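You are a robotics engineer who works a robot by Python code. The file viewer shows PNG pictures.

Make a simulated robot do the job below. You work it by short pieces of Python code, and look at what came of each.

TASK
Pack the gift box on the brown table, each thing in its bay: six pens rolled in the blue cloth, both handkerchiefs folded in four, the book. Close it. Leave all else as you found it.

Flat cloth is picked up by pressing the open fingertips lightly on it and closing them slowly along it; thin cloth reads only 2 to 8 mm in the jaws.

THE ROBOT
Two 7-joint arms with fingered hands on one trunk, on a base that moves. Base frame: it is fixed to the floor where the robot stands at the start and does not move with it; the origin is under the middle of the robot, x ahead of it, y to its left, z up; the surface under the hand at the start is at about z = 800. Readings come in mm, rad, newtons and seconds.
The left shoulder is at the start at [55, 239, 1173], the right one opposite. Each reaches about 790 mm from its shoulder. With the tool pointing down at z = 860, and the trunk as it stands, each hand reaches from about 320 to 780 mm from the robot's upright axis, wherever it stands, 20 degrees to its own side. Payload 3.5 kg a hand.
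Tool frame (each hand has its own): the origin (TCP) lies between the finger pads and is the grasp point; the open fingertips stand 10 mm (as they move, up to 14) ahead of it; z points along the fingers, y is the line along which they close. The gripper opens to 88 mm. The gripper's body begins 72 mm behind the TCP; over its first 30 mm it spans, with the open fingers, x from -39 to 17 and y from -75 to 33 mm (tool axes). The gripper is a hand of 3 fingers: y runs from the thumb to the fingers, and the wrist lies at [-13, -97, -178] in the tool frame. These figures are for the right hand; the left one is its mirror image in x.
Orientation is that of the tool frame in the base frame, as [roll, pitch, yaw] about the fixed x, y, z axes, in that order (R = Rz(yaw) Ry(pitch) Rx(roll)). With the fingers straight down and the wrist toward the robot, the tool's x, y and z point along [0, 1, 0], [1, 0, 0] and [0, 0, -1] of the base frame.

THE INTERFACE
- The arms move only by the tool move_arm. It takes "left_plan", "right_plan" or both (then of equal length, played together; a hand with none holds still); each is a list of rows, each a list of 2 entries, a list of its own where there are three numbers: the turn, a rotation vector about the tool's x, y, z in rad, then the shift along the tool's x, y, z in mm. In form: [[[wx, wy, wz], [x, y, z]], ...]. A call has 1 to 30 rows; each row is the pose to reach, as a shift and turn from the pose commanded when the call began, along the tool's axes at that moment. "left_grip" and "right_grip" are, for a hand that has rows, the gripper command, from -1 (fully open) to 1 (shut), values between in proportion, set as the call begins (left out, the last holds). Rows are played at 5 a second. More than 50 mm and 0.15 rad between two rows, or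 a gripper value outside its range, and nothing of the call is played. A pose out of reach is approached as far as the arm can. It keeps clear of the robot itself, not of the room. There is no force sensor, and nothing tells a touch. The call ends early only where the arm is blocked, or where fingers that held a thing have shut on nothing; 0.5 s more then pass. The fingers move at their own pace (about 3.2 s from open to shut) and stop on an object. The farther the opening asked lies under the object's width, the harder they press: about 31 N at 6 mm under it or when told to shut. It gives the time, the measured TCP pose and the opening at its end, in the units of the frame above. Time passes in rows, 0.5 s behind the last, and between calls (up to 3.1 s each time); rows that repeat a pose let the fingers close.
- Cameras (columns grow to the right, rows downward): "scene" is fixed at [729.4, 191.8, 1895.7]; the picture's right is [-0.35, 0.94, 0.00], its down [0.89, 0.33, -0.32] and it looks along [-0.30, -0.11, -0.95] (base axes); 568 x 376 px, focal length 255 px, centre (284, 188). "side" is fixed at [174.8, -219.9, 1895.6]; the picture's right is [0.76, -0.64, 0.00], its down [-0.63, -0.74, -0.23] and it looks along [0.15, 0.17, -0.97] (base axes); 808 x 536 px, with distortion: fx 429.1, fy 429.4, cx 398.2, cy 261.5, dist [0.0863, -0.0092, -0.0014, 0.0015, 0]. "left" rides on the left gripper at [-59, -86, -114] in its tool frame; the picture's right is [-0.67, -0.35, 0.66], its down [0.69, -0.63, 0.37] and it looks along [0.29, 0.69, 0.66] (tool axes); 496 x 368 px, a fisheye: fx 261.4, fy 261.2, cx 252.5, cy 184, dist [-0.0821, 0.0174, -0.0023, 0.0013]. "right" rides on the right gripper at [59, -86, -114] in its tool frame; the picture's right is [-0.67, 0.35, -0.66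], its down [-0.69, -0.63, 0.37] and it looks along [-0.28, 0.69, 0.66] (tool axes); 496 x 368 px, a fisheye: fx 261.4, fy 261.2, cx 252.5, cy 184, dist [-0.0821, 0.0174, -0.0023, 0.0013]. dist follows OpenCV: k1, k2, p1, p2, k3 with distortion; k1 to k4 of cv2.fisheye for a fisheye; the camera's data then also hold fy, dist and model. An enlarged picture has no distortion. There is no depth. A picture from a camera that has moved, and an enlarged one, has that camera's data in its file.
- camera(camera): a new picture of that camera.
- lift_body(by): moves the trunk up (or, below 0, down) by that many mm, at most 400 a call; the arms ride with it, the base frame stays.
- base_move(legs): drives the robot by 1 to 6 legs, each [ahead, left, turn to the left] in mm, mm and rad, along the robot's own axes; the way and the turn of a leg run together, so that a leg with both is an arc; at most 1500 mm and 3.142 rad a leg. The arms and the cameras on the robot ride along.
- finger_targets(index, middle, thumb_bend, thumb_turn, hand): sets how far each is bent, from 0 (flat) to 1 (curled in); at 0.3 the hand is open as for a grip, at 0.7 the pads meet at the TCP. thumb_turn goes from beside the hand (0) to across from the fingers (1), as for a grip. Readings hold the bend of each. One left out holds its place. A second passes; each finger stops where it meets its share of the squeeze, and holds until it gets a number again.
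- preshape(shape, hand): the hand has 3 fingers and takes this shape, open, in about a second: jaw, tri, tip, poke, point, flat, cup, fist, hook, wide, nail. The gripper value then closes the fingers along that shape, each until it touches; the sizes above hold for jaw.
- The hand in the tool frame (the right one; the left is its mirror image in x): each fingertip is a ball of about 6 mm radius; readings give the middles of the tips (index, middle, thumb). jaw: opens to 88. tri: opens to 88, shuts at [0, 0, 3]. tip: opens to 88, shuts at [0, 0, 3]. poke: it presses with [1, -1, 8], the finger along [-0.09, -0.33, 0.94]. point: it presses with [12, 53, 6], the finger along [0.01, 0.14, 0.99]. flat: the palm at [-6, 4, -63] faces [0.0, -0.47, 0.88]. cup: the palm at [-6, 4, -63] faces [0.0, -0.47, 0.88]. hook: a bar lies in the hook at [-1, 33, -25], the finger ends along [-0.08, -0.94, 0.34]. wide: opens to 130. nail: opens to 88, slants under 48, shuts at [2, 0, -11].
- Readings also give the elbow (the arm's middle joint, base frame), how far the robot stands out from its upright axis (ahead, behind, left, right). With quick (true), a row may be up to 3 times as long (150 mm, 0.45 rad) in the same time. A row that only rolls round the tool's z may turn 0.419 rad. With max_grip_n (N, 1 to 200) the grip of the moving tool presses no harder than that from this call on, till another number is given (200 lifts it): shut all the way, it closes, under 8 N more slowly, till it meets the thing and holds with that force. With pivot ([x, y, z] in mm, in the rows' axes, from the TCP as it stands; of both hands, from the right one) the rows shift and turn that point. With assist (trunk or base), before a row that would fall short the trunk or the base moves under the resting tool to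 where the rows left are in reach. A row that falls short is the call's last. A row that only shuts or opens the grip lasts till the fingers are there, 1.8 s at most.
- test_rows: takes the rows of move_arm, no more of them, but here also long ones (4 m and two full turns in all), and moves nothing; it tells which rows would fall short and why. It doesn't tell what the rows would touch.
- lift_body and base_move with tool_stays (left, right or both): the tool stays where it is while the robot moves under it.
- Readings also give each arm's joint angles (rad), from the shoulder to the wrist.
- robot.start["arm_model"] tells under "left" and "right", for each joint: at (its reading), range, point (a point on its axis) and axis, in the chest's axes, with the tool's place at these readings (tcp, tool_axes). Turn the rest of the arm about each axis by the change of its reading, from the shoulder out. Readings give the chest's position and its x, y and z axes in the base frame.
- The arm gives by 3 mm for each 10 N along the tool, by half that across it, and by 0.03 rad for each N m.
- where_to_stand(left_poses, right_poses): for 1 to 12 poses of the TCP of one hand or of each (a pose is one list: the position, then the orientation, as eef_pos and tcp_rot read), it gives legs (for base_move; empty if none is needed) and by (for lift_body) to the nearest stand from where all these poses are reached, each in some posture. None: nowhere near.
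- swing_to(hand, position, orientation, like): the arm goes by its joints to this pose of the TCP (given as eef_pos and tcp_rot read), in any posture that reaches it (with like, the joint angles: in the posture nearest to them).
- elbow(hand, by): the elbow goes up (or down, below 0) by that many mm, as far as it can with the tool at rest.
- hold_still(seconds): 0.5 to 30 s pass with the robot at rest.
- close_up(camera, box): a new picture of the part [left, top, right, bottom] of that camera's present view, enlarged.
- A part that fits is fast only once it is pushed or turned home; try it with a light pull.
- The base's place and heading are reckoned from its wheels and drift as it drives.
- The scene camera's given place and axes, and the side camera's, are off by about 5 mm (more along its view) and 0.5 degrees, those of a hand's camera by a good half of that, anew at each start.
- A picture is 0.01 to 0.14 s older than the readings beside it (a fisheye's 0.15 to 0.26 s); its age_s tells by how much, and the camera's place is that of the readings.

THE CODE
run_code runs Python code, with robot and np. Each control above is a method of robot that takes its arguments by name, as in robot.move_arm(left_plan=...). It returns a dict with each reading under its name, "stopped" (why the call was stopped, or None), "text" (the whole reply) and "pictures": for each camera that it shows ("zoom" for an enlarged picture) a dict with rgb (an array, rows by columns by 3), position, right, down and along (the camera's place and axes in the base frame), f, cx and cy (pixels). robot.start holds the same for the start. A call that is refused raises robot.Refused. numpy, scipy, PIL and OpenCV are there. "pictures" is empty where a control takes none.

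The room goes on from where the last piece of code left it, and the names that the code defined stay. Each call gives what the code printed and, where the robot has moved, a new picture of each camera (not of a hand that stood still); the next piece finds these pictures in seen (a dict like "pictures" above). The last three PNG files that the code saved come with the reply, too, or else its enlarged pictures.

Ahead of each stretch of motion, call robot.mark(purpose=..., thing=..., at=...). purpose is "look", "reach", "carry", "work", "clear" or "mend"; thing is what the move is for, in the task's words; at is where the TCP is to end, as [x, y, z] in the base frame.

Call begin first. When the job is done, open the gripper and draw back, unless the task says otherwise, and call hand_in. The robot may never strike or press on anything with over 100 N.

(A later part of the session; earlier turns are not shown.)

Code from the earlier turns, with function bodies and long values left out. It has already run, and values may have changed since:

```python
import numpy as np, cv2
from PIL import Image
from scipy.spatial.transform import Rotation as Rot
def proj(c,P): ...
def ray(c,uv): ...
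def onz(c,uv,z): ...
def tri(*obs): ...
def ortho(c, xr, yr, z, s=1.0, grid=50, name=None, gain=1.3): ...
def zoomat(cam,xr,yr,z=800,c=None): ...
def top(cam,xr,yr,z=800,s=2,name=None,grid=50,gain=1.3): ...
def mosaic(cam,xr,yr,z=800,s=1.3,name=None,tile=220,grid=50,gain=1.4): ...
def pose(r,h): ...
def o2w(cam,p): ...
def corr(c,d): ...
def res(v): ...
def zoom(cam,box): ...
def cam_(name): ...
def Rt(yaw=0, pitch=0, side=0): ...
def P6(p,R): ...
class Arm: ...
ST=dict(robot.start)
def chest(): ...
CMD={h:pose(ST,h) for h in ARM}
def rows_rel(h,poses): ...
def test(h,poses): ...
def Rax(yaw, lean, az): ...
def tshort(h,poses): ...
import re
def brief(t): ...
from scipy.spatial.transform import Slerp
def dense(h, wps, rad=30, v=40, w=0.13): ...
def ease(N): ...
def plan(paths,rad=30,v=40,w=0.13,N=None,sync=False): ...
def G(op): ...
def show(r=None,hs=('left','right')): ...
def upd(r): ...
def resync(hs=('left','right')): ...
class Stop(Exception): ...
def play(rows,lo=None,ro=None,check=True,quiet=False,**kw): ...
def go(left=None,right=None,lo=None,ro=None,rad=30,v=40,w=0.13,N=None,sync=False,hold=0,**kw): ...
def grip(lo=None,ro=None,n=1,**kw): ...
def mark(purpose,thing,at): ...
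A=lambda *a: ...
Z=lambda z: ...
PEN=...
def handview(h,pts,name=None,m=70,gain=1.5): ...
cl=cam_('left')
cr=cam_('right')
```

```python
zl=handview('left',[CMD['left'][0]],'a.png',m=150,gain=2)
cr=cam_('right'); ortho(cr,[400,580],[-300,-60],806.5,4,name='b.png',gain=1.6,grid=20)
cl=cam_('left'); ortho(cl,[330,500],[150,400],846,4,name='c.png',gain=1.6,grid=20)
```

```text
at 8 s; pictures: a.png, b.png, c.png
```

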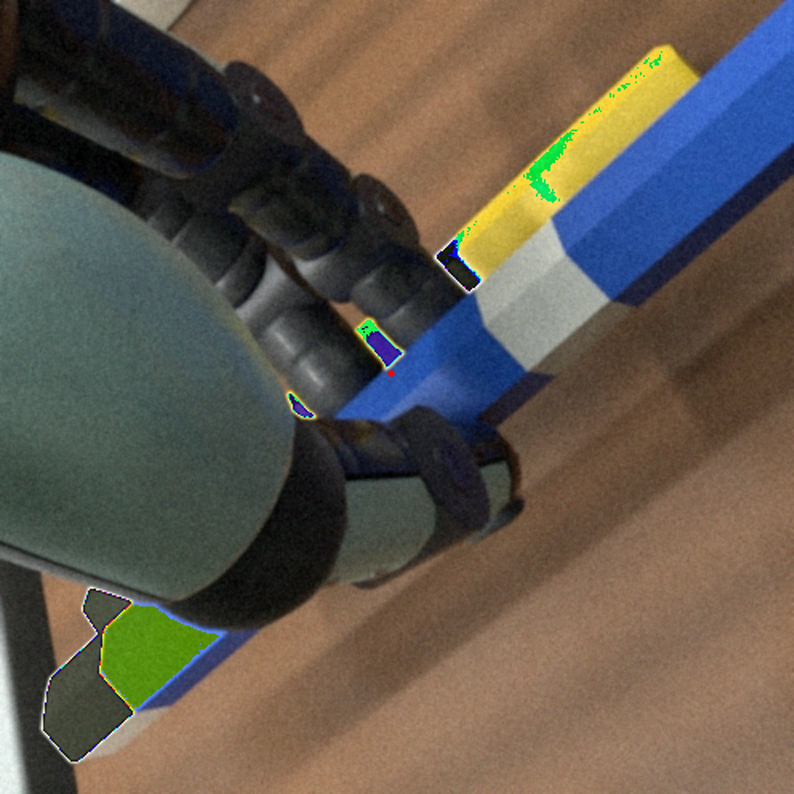

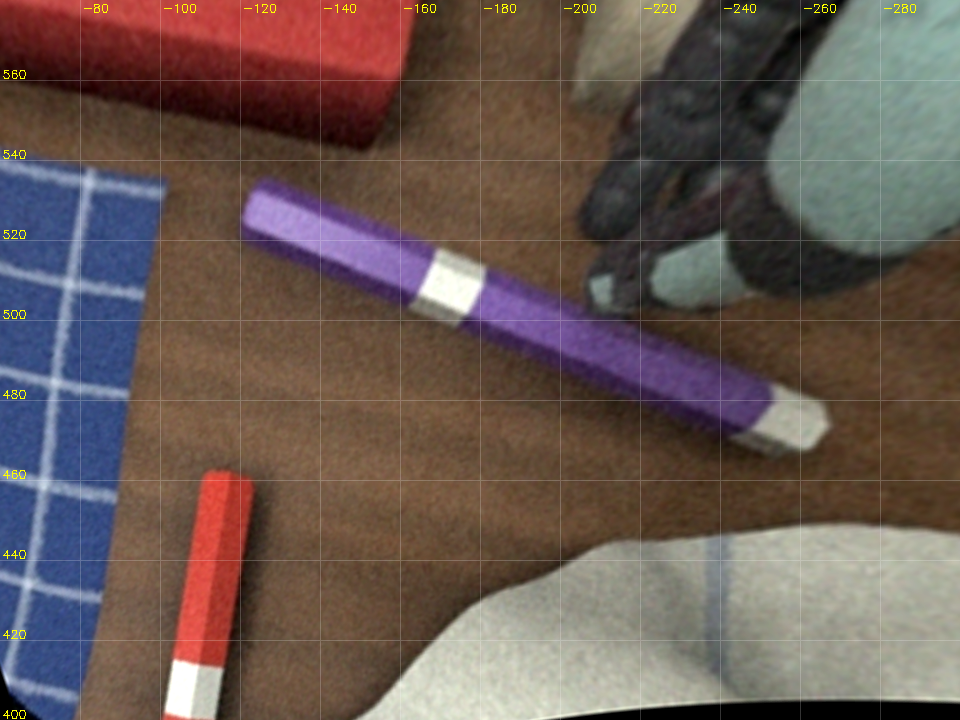

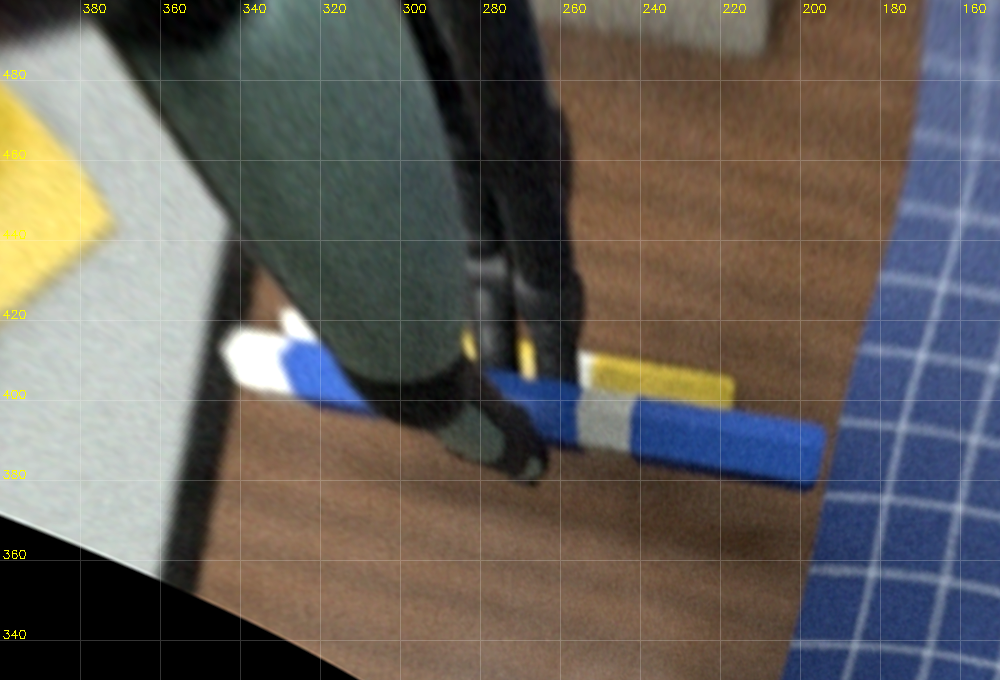

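```python
def U(deg): return A(np.cos(np.radians(deg)),np.sin(np.radians(deg)),0)
CC=A(404.6,57.7,0); uc=U(-12); vc=U(78)
pb=CC+uc*(15.5+3)-vc*1
mark('carry','blue pen onto the blue cloth; purple pen gripped anew',pb+Z(813))
go(left=[(pb+Z(855),Rt(-10.6)),(pb+Z(813),None,12)],right=[(A(499,-192,840),Rt(-21),3),(A(499,-192,808.5),None,8)],ro=28)
mark('mend','purple pen',A(499,-192,808.5))
grip(ro=0,max_grip_n=22)
cl=cam_('left'); ortho(cl,[330,500],[-60,190],808,4,name='a.png',gain=1.6,grid=20)
def handview(h,pts,name=None,m=70,gain=1.5,sc=1.6):
    c=cam_(h); uv=proj(c,np.array(pts)); H,W=c['rgb'].shape[:2]
    ce=(uv.min(0)+uv.max(0))/2; hw=max((uv.max(0)-uv.min(0))[0]/2,(uv.max(0)-uv.min(0))[1]/2*1.35)+m/2
    z=zoom(h,[max(0,ce[0]-hw),max(0,ce[1]-hw/1.35),min(W,ce[0]+hw),min(H,ce[1]+hw/1.35)])
    im=np.clip(z['rgb']*float(gain),0,255).astype(np.uint8)
    for q in proj(z,np.array(pts)): cv2.circle(im,(int(round(q[0])),int(round(q[1]))),2,(255,0,0),-1)
    if name: Image.fromarray(cv2.resize(im,None,fx=sc,fy=sc,interpolation=cv2.INTER_CUBIC)).save(name)
    return z
handview('right',[CMD['right'][0]],'b.png',m=150,gain=1.8)
```

```text
left p [421.5  52.4 813. ] err [-1.  -0.5  0. ] rot 0.007 open 9.0 elbow [152.0, 286.0, 890.0] q [0.38, 0.24, -0.65, 1.99, 0.56, -1.82, 1.2] 
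    tips [[429.3, 44.6, 809.8], [432.9, 60.7, 810.9], [410.1, 55.1, 810.4]]
right p [ 499.2 -192.4  809.6] err [ 0.2 -0.4  1.1] rot 0.004 open 28.1 elbow [184.0, -345.0, 921.0] q [0.47, 0.45, -0.5, 1.83, 0.63, -1.88, 1.62] 
    tips [[518.8, -194.6, 807.0], [514.6, -208.2, 806.8], [479.5, -185.0, 807.4]]
t 10.0 stopped None chest [4.2, -0.0, 1177.2]
right p [ 499.4 -191.5  810.7] err [0.4 0.5 2.2] rot 0.005 open 6.2 elbow [185.0, -344.0, 921.0] q [0.47, 0.45, -0.5, 1.83, 0.63, -1.89, 1.62] 
    tips [[506.7, -192.4, 808.0], [502.7, -204.0, 807.2], [487.1, -187.9, 808.7]]
t 11.9 stopped None chest [4.1, 0.3, 1177.2]
at 12 s; pictures: scene, right, left, side, a.png, b.png
```

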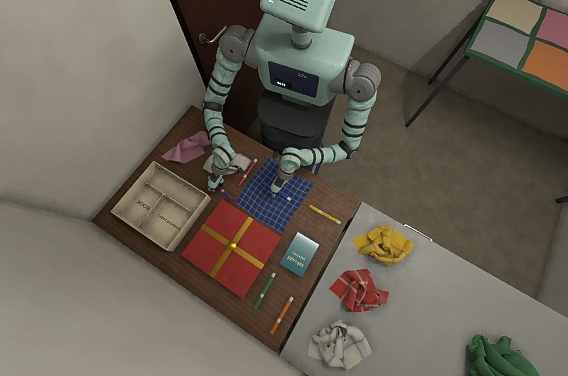

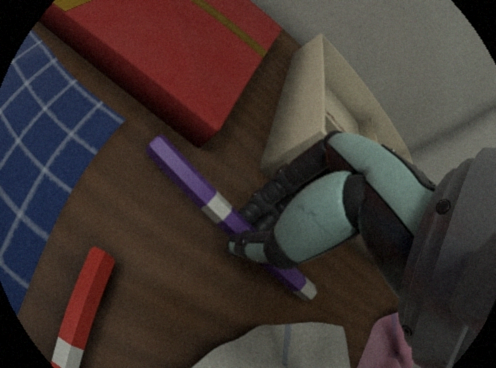

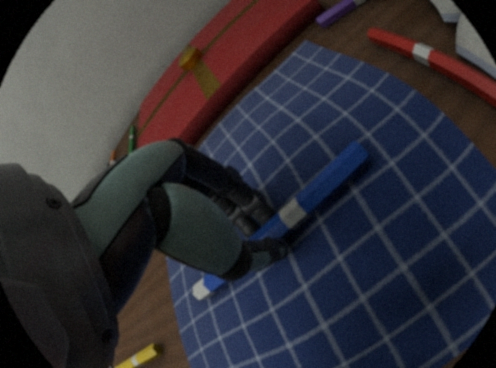

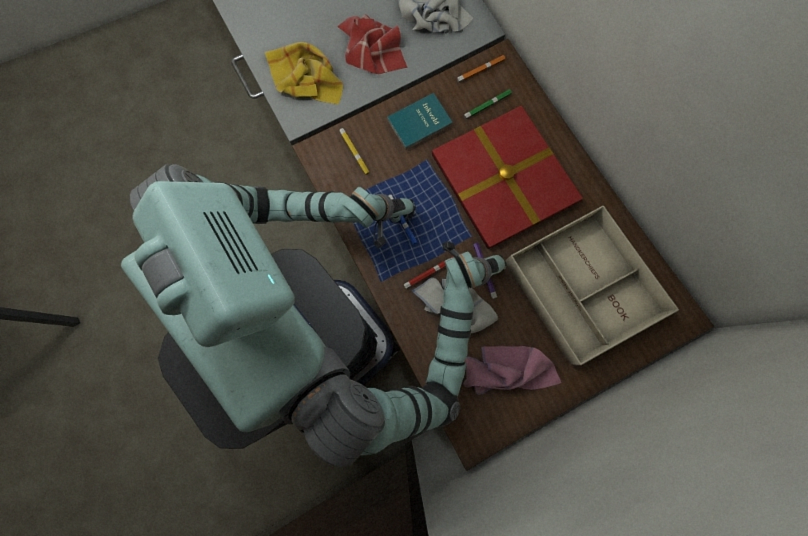

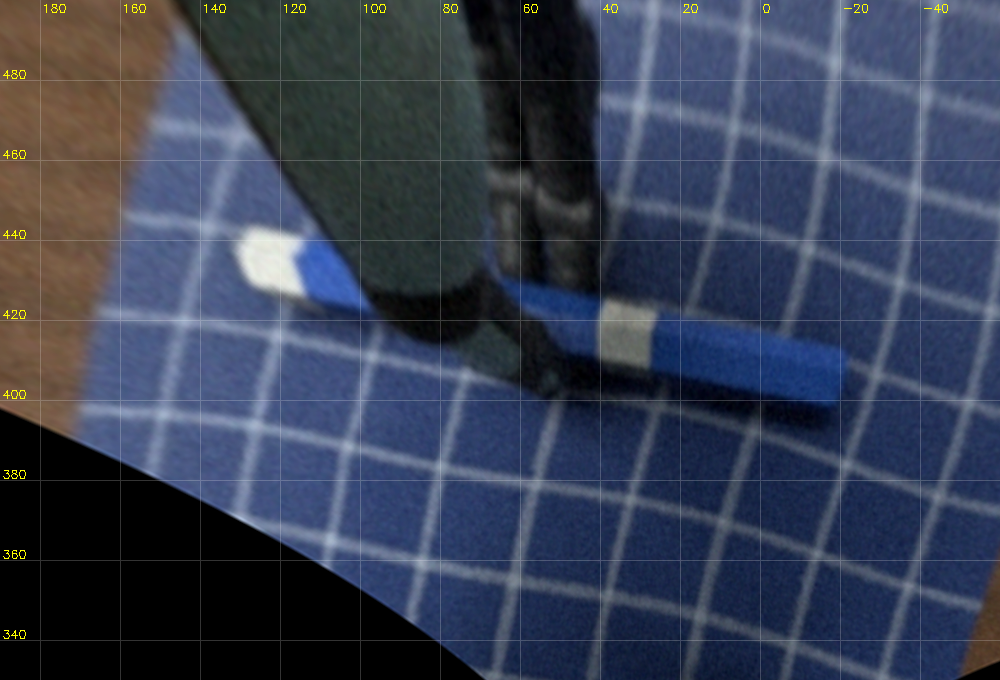

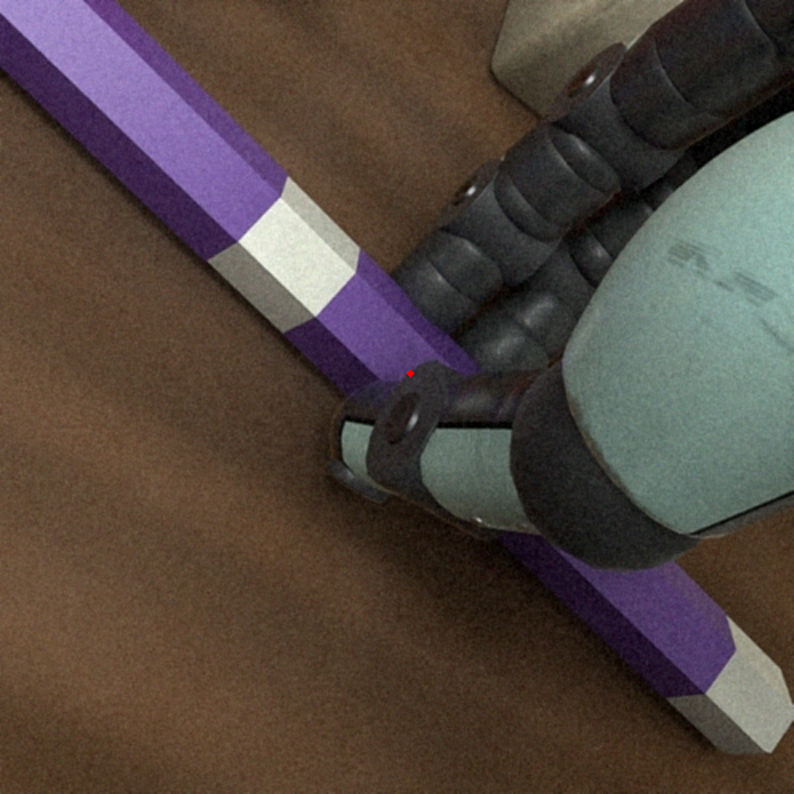

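```python
mark('clear','blue pen',CMD['left'][0])
grip(lo=22,quiet=True)
mark('reach','yellow pen (left); purple pen lifted (right)',PEN['yellow'][0]+Z(870))
try:
    go(left=[(CMD['left'][0]+Z(45),None,20),(PEN['yellow'][0]+Z(870),Rt(-9.6))],right=[(A(499,-192,820),None,3),(A(499,-192,875),None,12)])
except Stop as e: print(e)
handview('right',[CMD['right'][0]],'b.png',m=150,gain=1.8)
top('side',[280,600],[-130,230],806,2.5,'a.png')
```

```text
clock: 15.5
left_eef_pos: [440.3, 258.6, 868.9]
left_tcp_rot: [3.138, 0.005, 1.398]
left_opening: 21.8
left_shape: jaw
left_bend: [0.6, 0.6, 0.6, 1.0]
left_fingertips: [[-5.3, 16.7, 4.1], [9.8, 17.4, 2.8], [-0.1, -16.7, 2.2]]
left_joint angles: [0.222, 0.613, -0.12, 2.162, 1.044, -1.754, 0.867]
left_elbow: [112.0, 406.0, 927.0]
right_eef_pos: [498.8, -192.0, 865.7]
right_tcp_rot: [-3.142, -0.003, 1.204]
right_opening: 0.0
right_shape: jaw
right_bend: [0.7, 0.72, 0.7, 1.0]
right_fingertips: [[5.0, 2.1, 2.5], [-9.8, -0.5, 2.6], [-1.2, -3.4, 1.2]]
right_joint angles: [0.513, 0.405, -0.393, 1.941, 0.766, -2.128, 1.642]
right_elbow: [197.0, -333.0, 924.0]
left joints allow a turn about the tool's z of: [4.887, -1.571]
right joints allow a turn about the tool's z of: [1.047, -5.411]
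trunk travel left (down, up): [-251.0, 204.0]
robot x, y, heading: [0.7, 1.7, -0.0]
stands out: [540.0, 230.0, 480.0, 400.0]
chest position: [4.5, 0.8, 1177.3]
chest axes: [[0.9937, -0.0002, -0.1117], [0.0001, 1.0, -0.0007], [0.1117, 0.0007, 0.9937]]
stopped in row 9 (right hand): the held thing left the tool; the commanded pose is now the measured one
stopped in row 9 (right hand): the held thing left the tool; the commanded pose is now the measured one
at 16 s; pictures: scene, right, left, side, b.png, a.png
```

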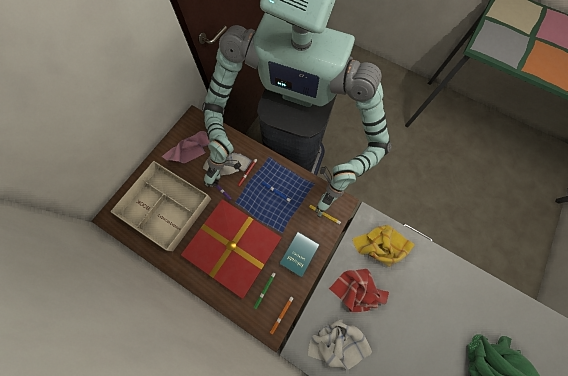

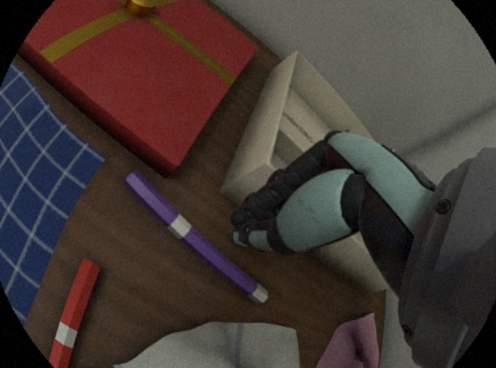

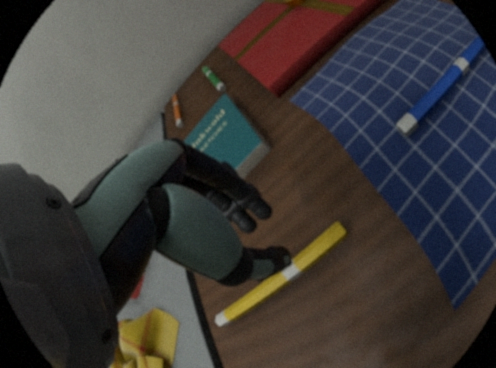

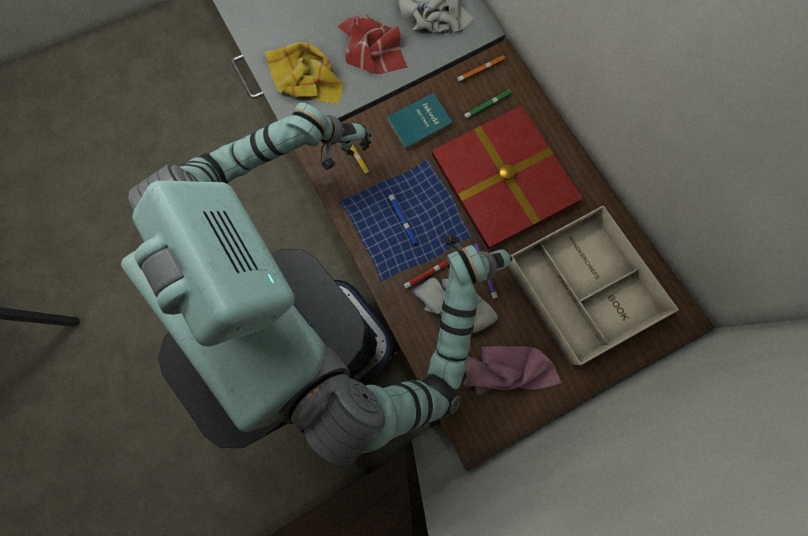

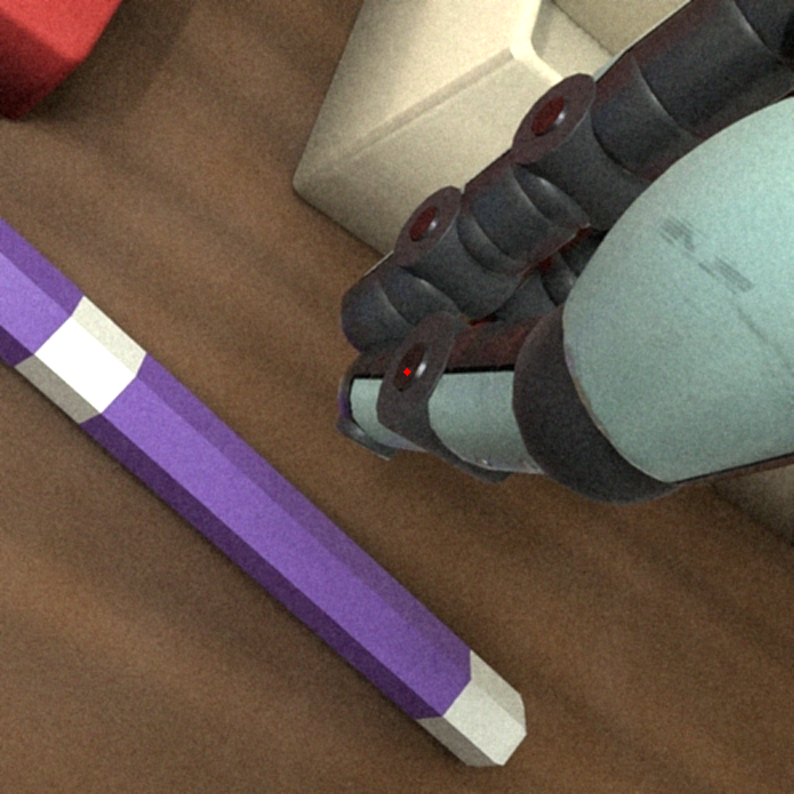

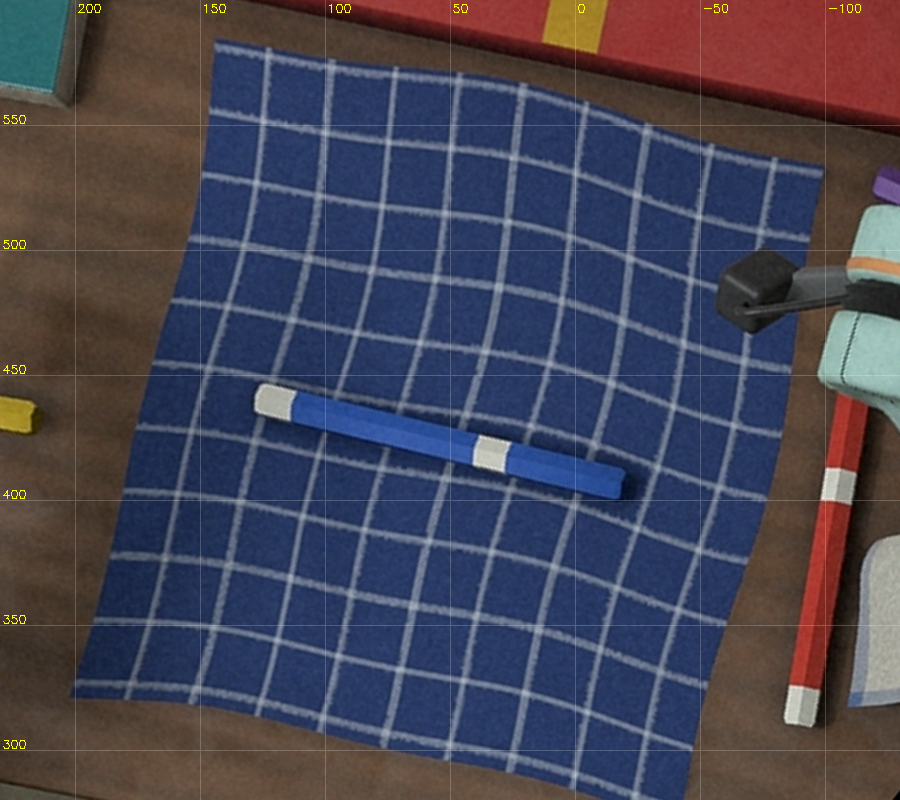

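```python
mark('mend','purple pen: nail pinch',A(497,-191,885))
go(left=[(PEN['yellow'][0]+Z(862),Rt(-9.6))],right=[(A(494,-190,885),None)],v=20,quiet=True)
upd(robot.preshape(shape='nail',hand='right')); upd(robot.preshape(shape='nail',hand='left'))
print(ST['left_fingertips'],ST['right_fingertips'],ST['left_bend'])
cr=cam_('right'); ortho(cr,[400,580],[-300,-60],806.5,4,name='b.png',gain=1.6,grid=20)
cl=cam_('left'); ortho(cl,[370,520],[170,400],806.5,4,name='a.png',gain=1.6,grid=20)
```

```text
[[0.0, 47.4, 3.0], [7.7, -3.4, -36.5], [-0.1, -49.2, 1.8]] [[-0.8, 48.4, 2.2], [-7.4, -3.3, -39.4], [-0.1, -50.9, 0.8]] [0.32, 0.9, 0.34, 0.98]
at 19 s; pictures: scene, right, left, side, b.png, a.png
```

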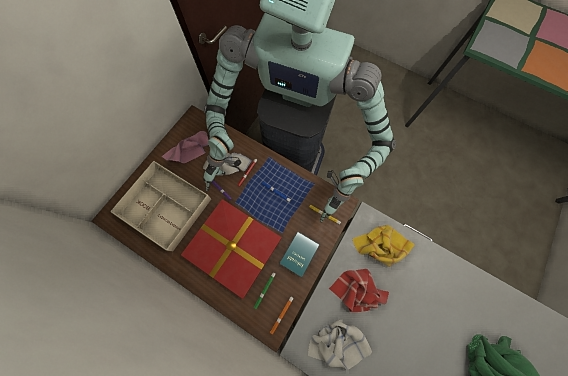

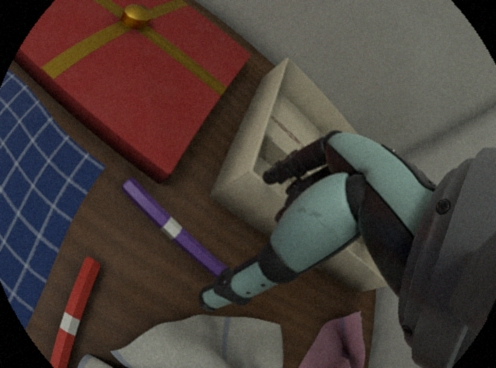

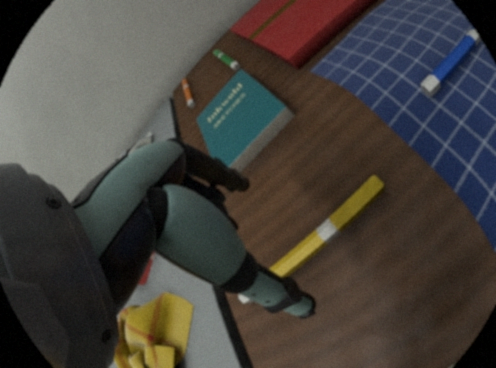

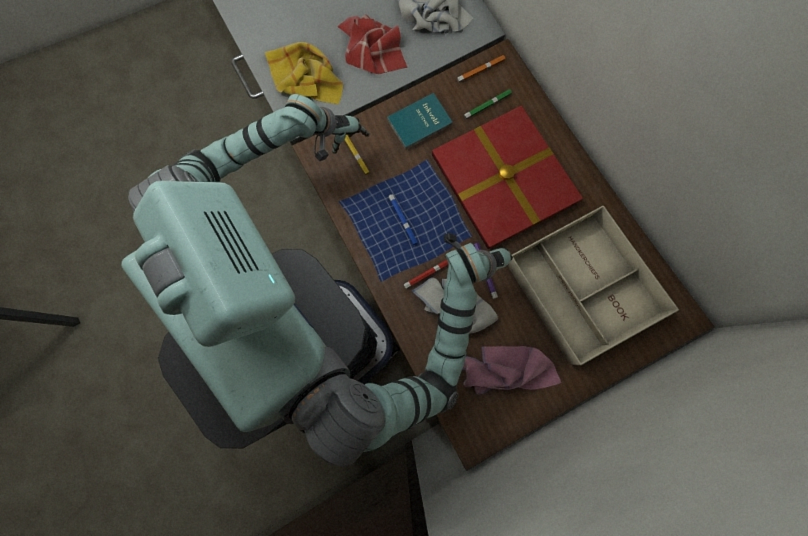

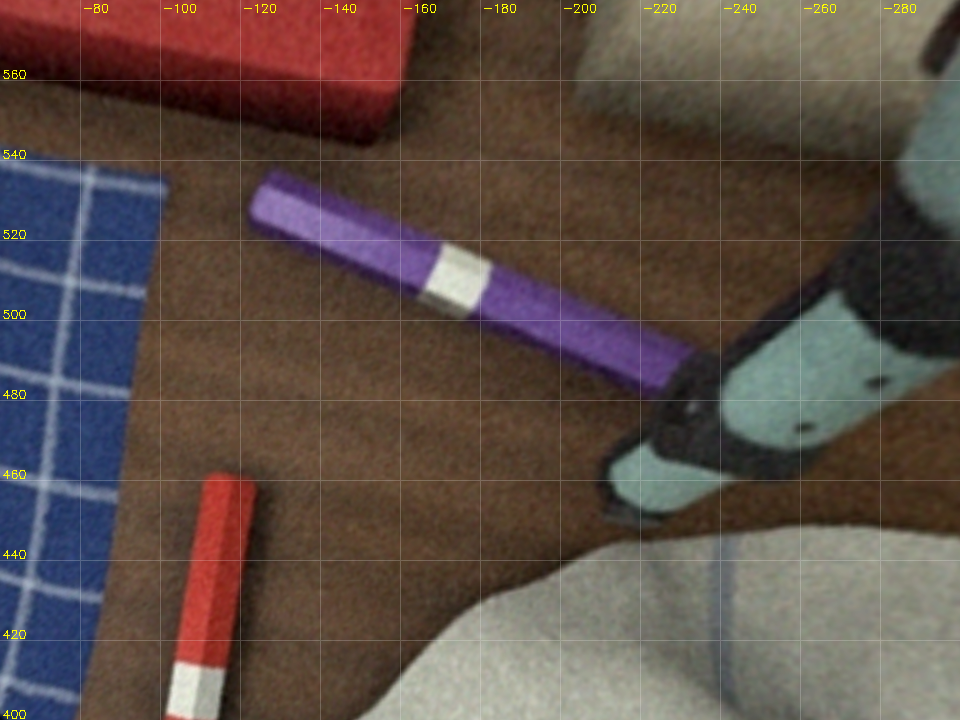

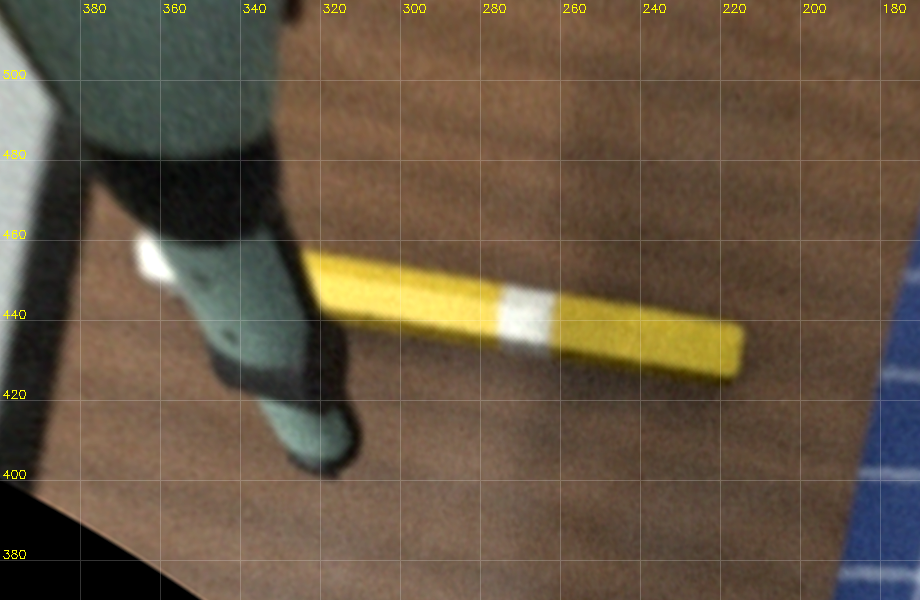

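```python
mark('reach','yellow and purple pens',A(443.5,289,825))
go(left=[(A(443.5,289,825),None)],right=[(A(498,-193,860),None),(A(501,-194,825),None)],lo=25,ro=25,N=12,max_grip_n=5)
print(ST['left_fingertips'],ST['right_fingertips'])
handview('right',[CMD['right'][0]],'b.png',m=150,gain=1.8)
```

```text
left p [443.4 288.4 824.9] err [-0.1 -0.6 -0.1] rot 0.004 open 25.7 elbow [88.0, 411.0, 924.0] q [0.14, 0.62, -0.1, 2.05, 0.97, -1.53, 0.68] 
    tips [[461.8, 283.5, 836.1], [442.5, 296.5, 864.8], [424.2, 290.2, 837.0]]
right p [ 501.5 -194.1  824.4] err [ 0.5 -0.1 -0.6] rot 0.001 open 25.4 elbow [189.0, -344.0, 923.0] q [0.48, 0.44, -0.47, 1.86, 0.67, -1.94, 1.62] 
    tips [[519.8, -199.1, 835.5], [495.0, -200.6, 864.4], [484.4, -186.6, 837.0]]
t 21.4 stopped None chest [4.9, 0.3, 1177.0]
[[-1.7, 19.0, -11.2], [7.8, -2.2, -39.9], [-1.5, -19.2, -12.1]] [[2.0, 18.9, -11.1], [-8.2, -3.7, -40.0], [0.9, -18.6, -12.6]]
at 21 s; pictures: scene, right, left, side, b.png
```

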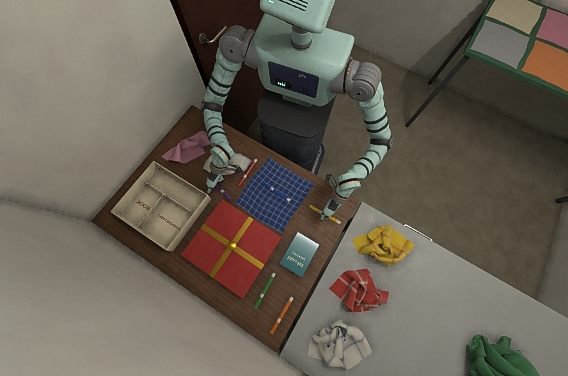

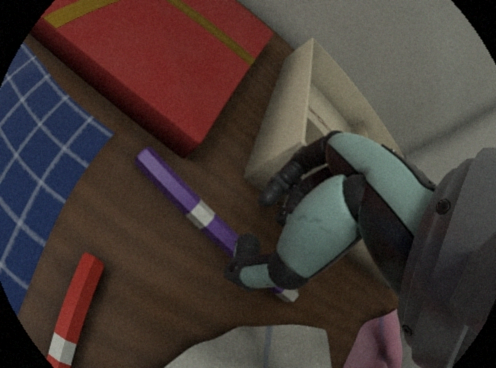

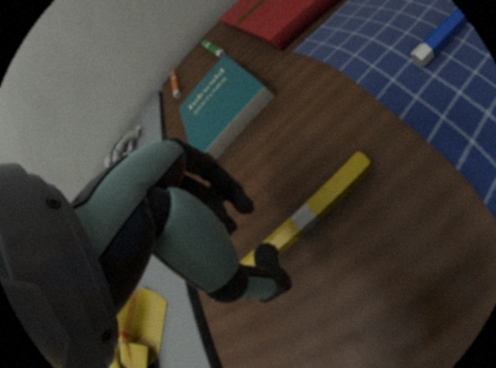

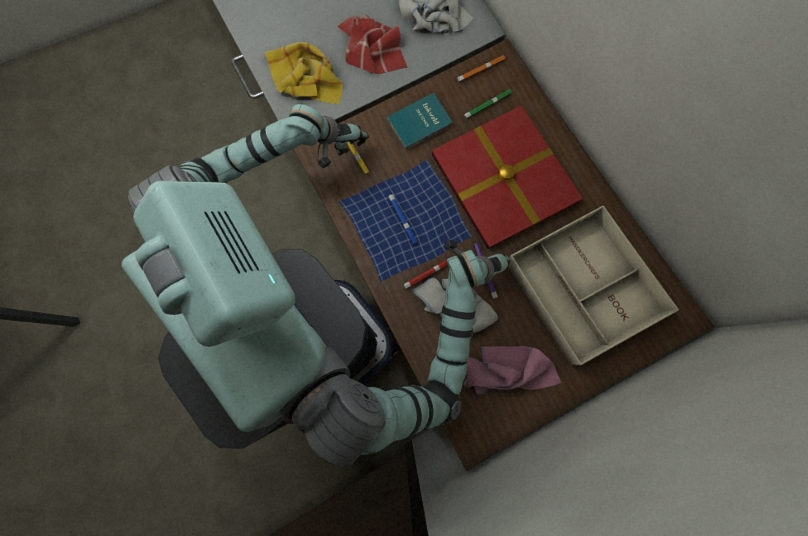

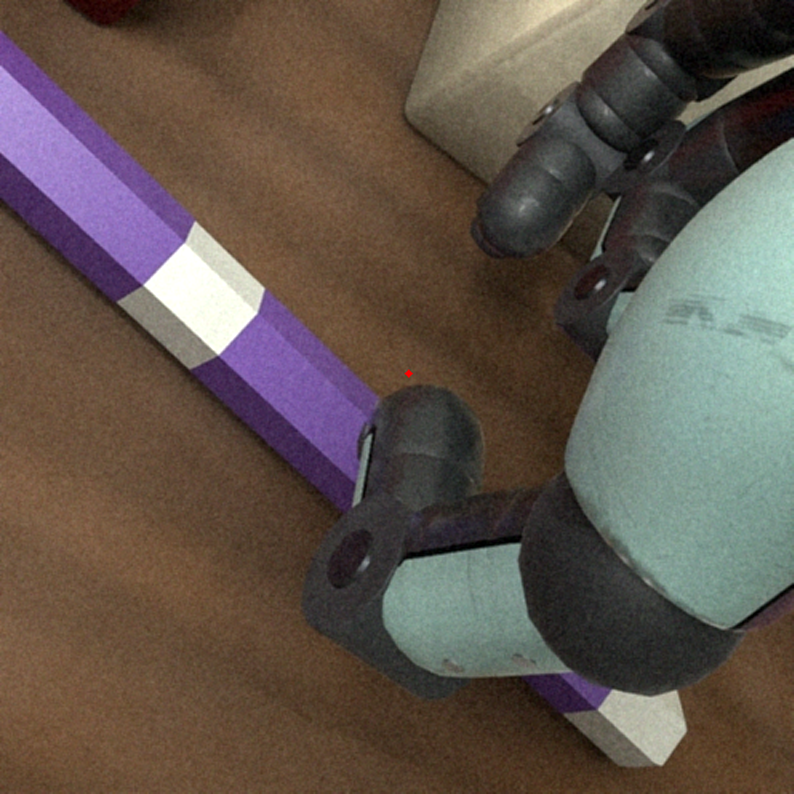

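```python
go(left=[(A(443.5,290,795.3),None,8)],right=[(A(501,-195,795.3),None,8)])
grip(lo=0,ro=0,max_grip_n=5)
mark('carry','yellow and purple pens',A(443,290,830))
try: go(left=[(A(443.5,290,830),None,8)],right=[(A(501,-195,830),None,8)])
except Stop as e: print(e)
print(ST['left_fingertips'],ST['right_fingertips'])
handview('right',[CMD['right'][0]],'b.png',m=250,gain=1.8)
handview('left',[CMD['left'][0]],'a.png',m=250,gain=1.8)
```

```text
left p [443.4 289.9 795.3] err [-0.1 -0.1  0. ] rot 0.005 open 25.7 elbow [80.0, 405.0, 919.0] q [0.12, 0.6, -0.12, 1.98, 0.89, -1.42, 0.61] 
    tips [[461.8, 285.0, 806.6], [442.4, 298.1, 835.2], [424.2, 291.7, 807.3]]
right p [ 501.1 -195.2  795.1] err [ 0.1 -0.2 -0.2] rot 0.002 open 25.4 elbow [182.0, -347.0, 921.0] q [0.46, 0.46, -0.52, 1.8, 0.6, -1.82, 1.6] 
    tips [[519.4, -200.2, 806.2], [494.6, -201.6, 835.1], [484.0, -187.7, 807.7]]
t 22.9 stopped None chest [4.7, 0.3, 1177.0]
left p [443.4 289.8 795.3] err [-0.1 -0.2  0. ] rot 0.004 open 11.3 elbow [79.0, 405.0, 919.0] q [0.12, 0.6, -0.12, 1.98, 0.89, -1.42, 0.61] 
    tips [[452.1, 285.5, 805.9], [441.5, 298.6, 838.7], [430.4, 289.9, 807.3]]
right p [ 501.  -195.2  794.9] err [ 0.  -0.2 -0.4] rot 0.001 open 11.7 elbow [182.0, -347.0, 921.0] q [0.46, 0.46, -0.52, 1.8, 0.6, -1.82, 1.6] 
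    tips [[511.7, -196.1, 806.1], [495.8, -200.8, 839.3], [489.5, -189.4, 807.3]]
t 24.4 stopped None chest [4.8, 0.3, 1177.0]
left p [443.1 289.6 829.8] err [-0.4 -0.4 -0.2] rot 0.006 open 9.4 elbow [89.0, 411.0, 924.0] q [0.14, 0.62, -0.08, 2.06, 0.98, -1.56, 0.68] 
    tips [[451.8, 285.3, 840.4], [442.4, 298.3, 878.1], [430.1, 289.8, 841.8]]
right p [ 500.8 -195.2  829.5] err [-0.2 -0.2 -0.5] rot 0.001 open 9.0 elbow [189.0, -344.0, 923.0] q [0.49, 0.44, -0.46, 1.87, 0.68, -1.96, 1.62] 
    tips [[510.5, -196.6, 839.6], [496.7, -201.2, 876.6], [489.4, -188.9, 840.6]]
t 26.1 stopped None chest [5.0, 0.2, 1176.8]
[[-2.8, 9.3, -10.6], [8.4, -2.1, -48.3], [-2.1, -12.8, -12.0]] [[2.2, 9.5, -10.1], [-6.9, -1.7, -47.1], [1.8, -12.9, -11.1]]
at 26 s; pictures: scene, right, left, side, b.png, a.png
```

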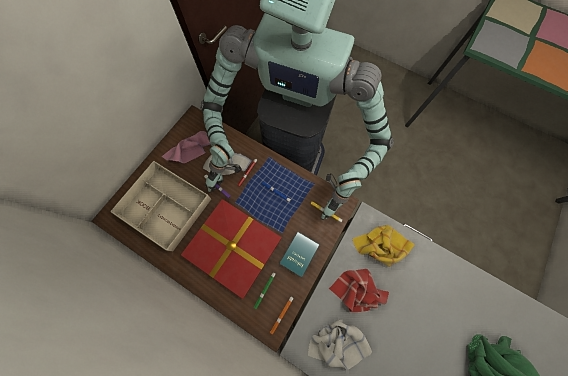

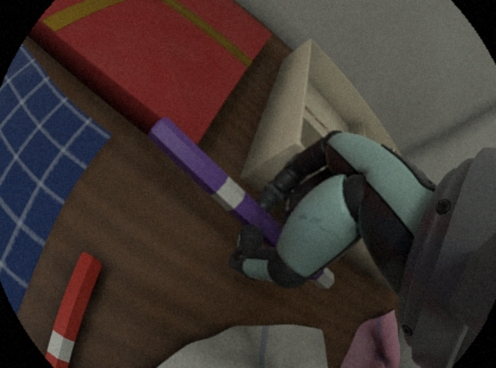

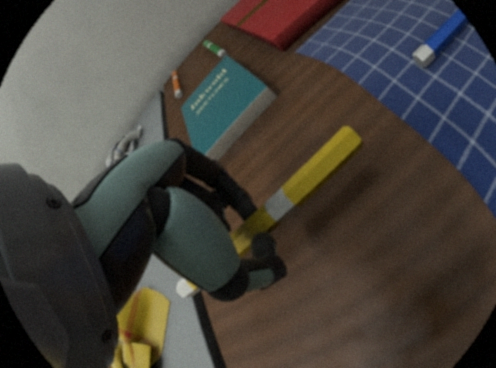

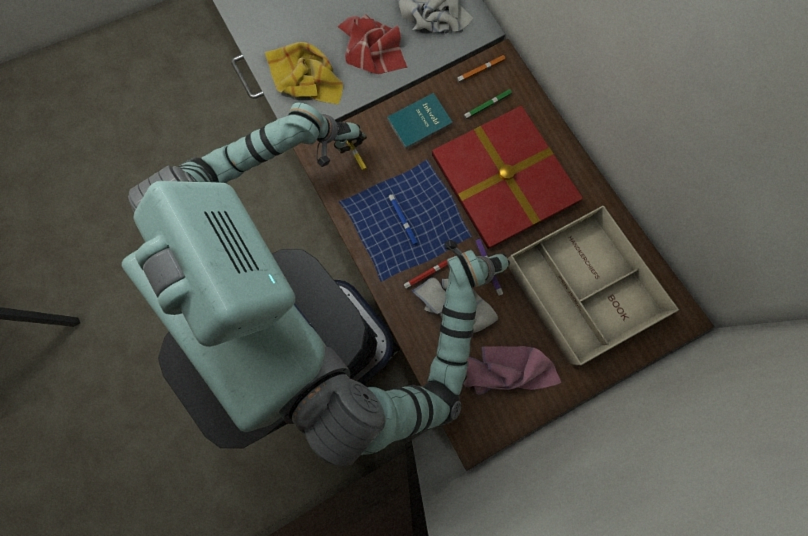

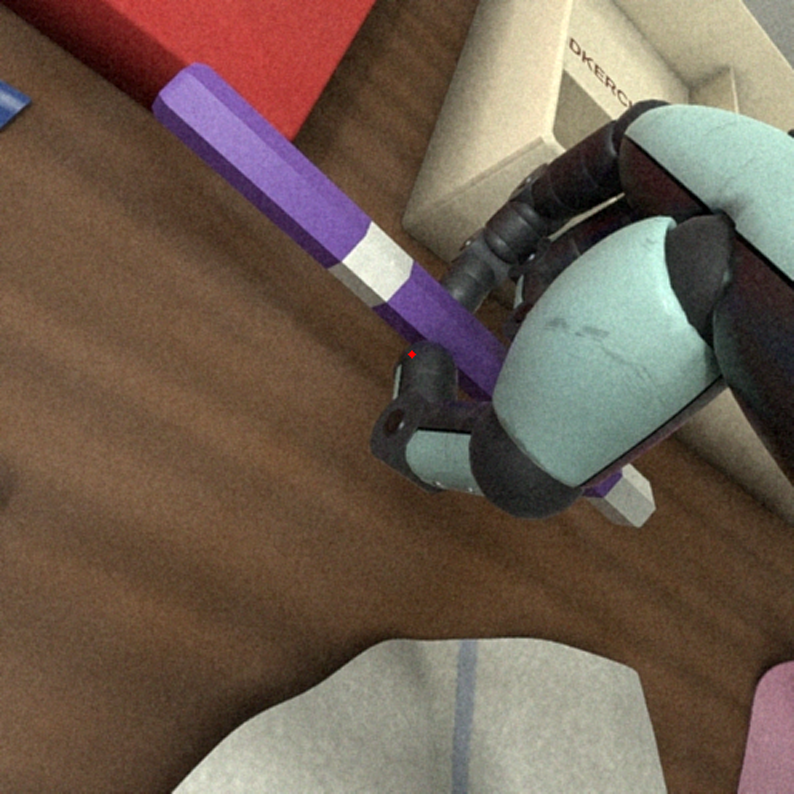

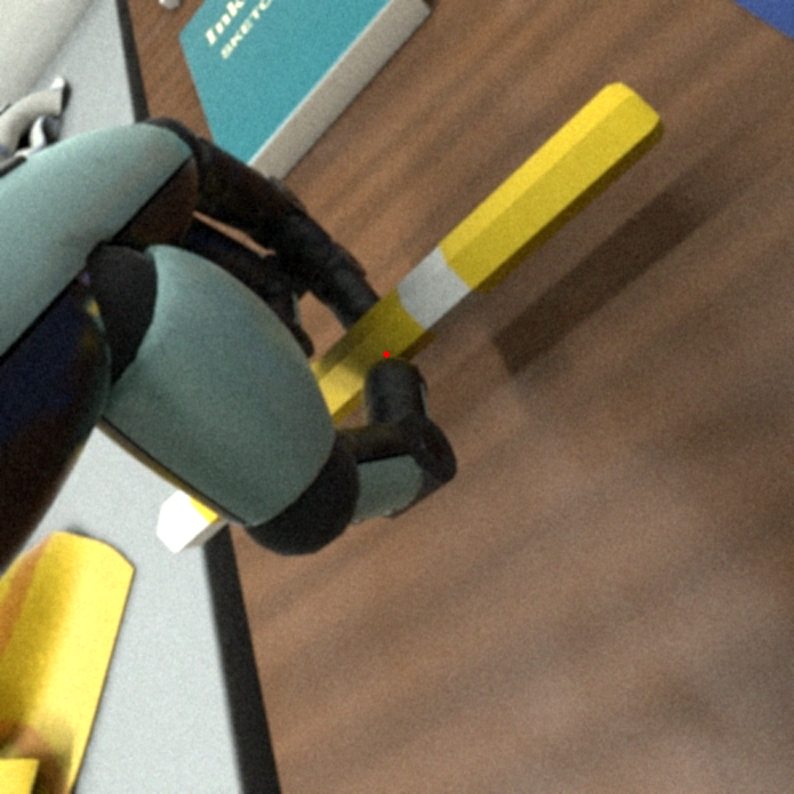

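```python
a=ortho(cam_('left'),[390,560],[170,400],841,3,gain=1.6,grid=20); b=ortho(zoomat('side',[390,560],[170,400],841),[390,560],[170,400],841,3,gain=1.6,grid=20)
c=ortho(cam_('right'),[410,580],[-310,-80],840,3,gain=1.6,grid=20); d=ortho(zoomat('side',[410,580],[-310,-80],840),[410,580],[-310,-80],840,3,gain=1.6,grid=20)
Image.fromarray(np.vstack([np.hstack([a,b]),np.hstack([c,d])])).save('a.png')
```

```text
at 26 s; pictures: a.png
```

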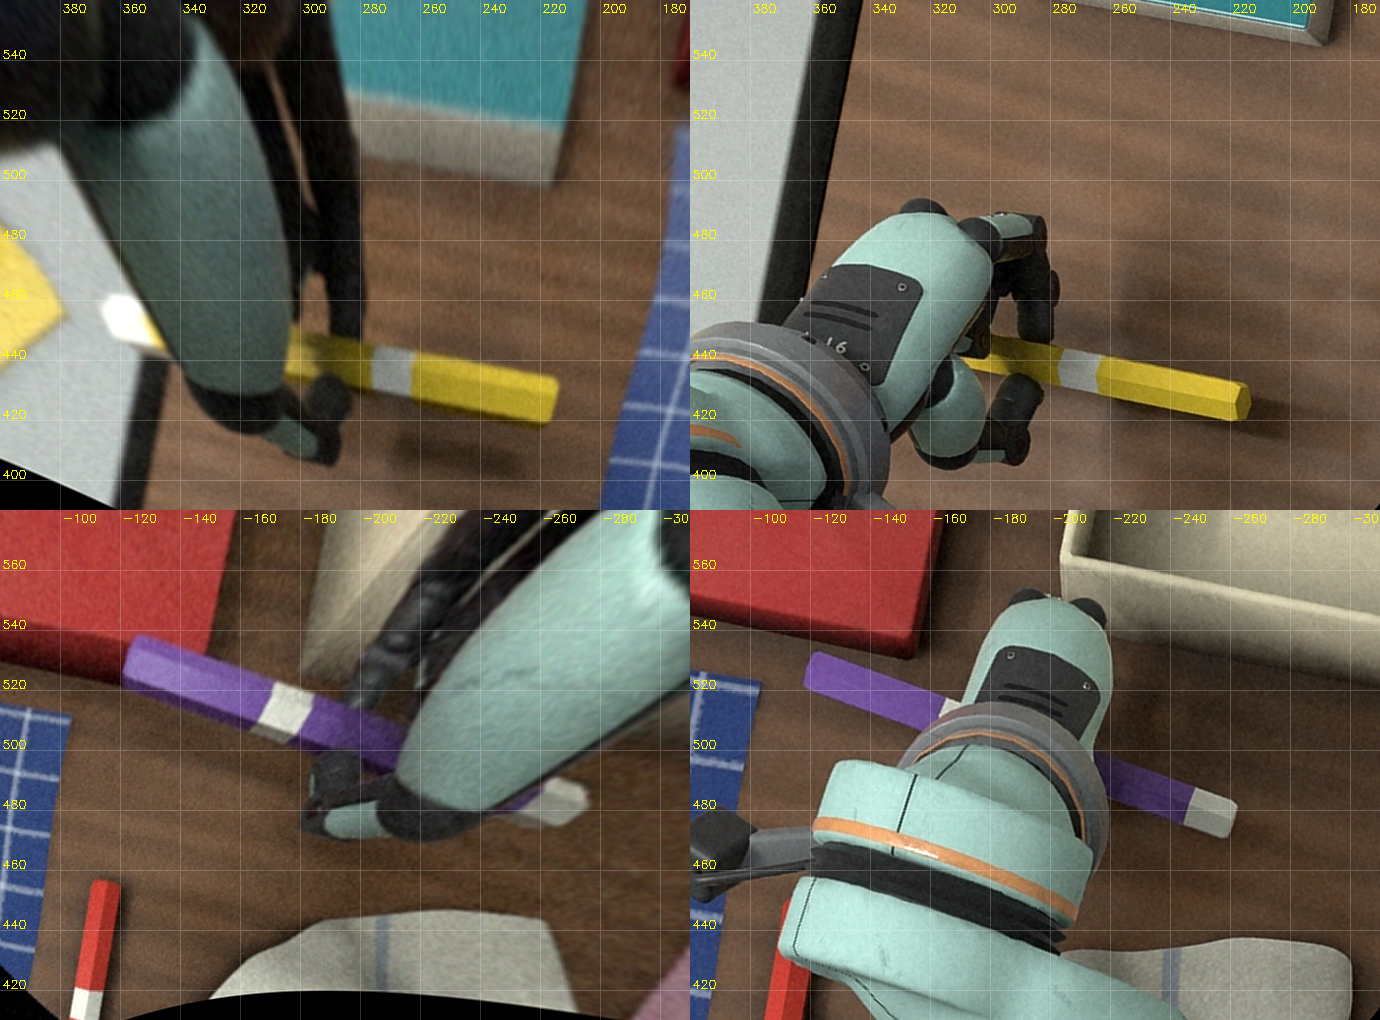

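```python
def held(h,c,yaw):
    # pose of a held pen (centre, heading of its cross direction) in the tool frame
    p,R=CMD[h]; return R.T@(np.array(c,float)-p), R.T@Rt(yaw)
def tcp_for(hd,c,yaw):
    R=Rt(yaw)@hd[1].T; return np.array(c,float)-R@hd[0],R
HY=held('left',(440.3,289,841),-10.5); HP=held('right',(501.5,-190.5,840.5),-19.2)
B=A(423.5,54.5,0); ub=U(-13)
p,R=tcp_for(HP,B-29*ub+Z(812.5),-13)
mark('carry','purple pen onto the blue cloth',p)
go(right=[(A(480,-150,855),None),(p+Z(45),R),(p,None,10)],v=35)
grip(ro=19,quiet=True)
mark('reach','red pen',PEN['red'][0]+Z(830))
print(test('right',[(p+Z(50),R),(PEN['red'][0]+Z(850),Rt(80.8)),(PEN['red'][0]+Z(796),Rt(80.8))]))
go(right=[(p+Z(50),None,20),(PEN['red'][0]+Z(850),Rt(80.8)),(PEN['red'][0]+Z(830),None,15)],w=0.145)
top('side',[280,520],[-230,200],808,2.5,'a.png')
ortho(cam_('right'),[290,480],[-200,0],806.5,4,name='b.png',gain=1.6,grid=20);
```

```text
right p [395.4  56.9 802.1] err [0.2 0.4 0.1] rot 0.004 open 9.0 elbow [213.0, -200.0, 919.0] q [0.66, 0.02, -1.02, 1.67, 0.65, -2.27, 2.21] 
    tips [[405.1, 56.6, 812.2], [392.0, 50.5, 849.2], [383.4, 61.9, 813.2]]
t 29.4 stopped None chest [4.8, 0.8, 1177.5]
every row is in reach
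right fingertips at the last pose, as now bent (base frame): [[384.0, -87.0, 806.0], [390.0, -107.0, 837.0], [379.0, -119.0, 807.0]]
right p [ 382.9 -103.4  829.7] err [-0.1 -0.4 -0.3] rot 0.006 open 19.1 elbow [240.0, -449.0, 1056.0] q [0.84, 0.99, -1.09, 2.01, 1.55, -0.96, -0.1] 
    tips [[383.9, -86.7, 839.9], [389.0, -107.7, 869.2], [378.0, -118.8, 841.0]]
t 34.5 stopped None chest [4.9, 0.1, 1177.0]
at 34 s; pictures: scene, right, side, a.png, b.png
```

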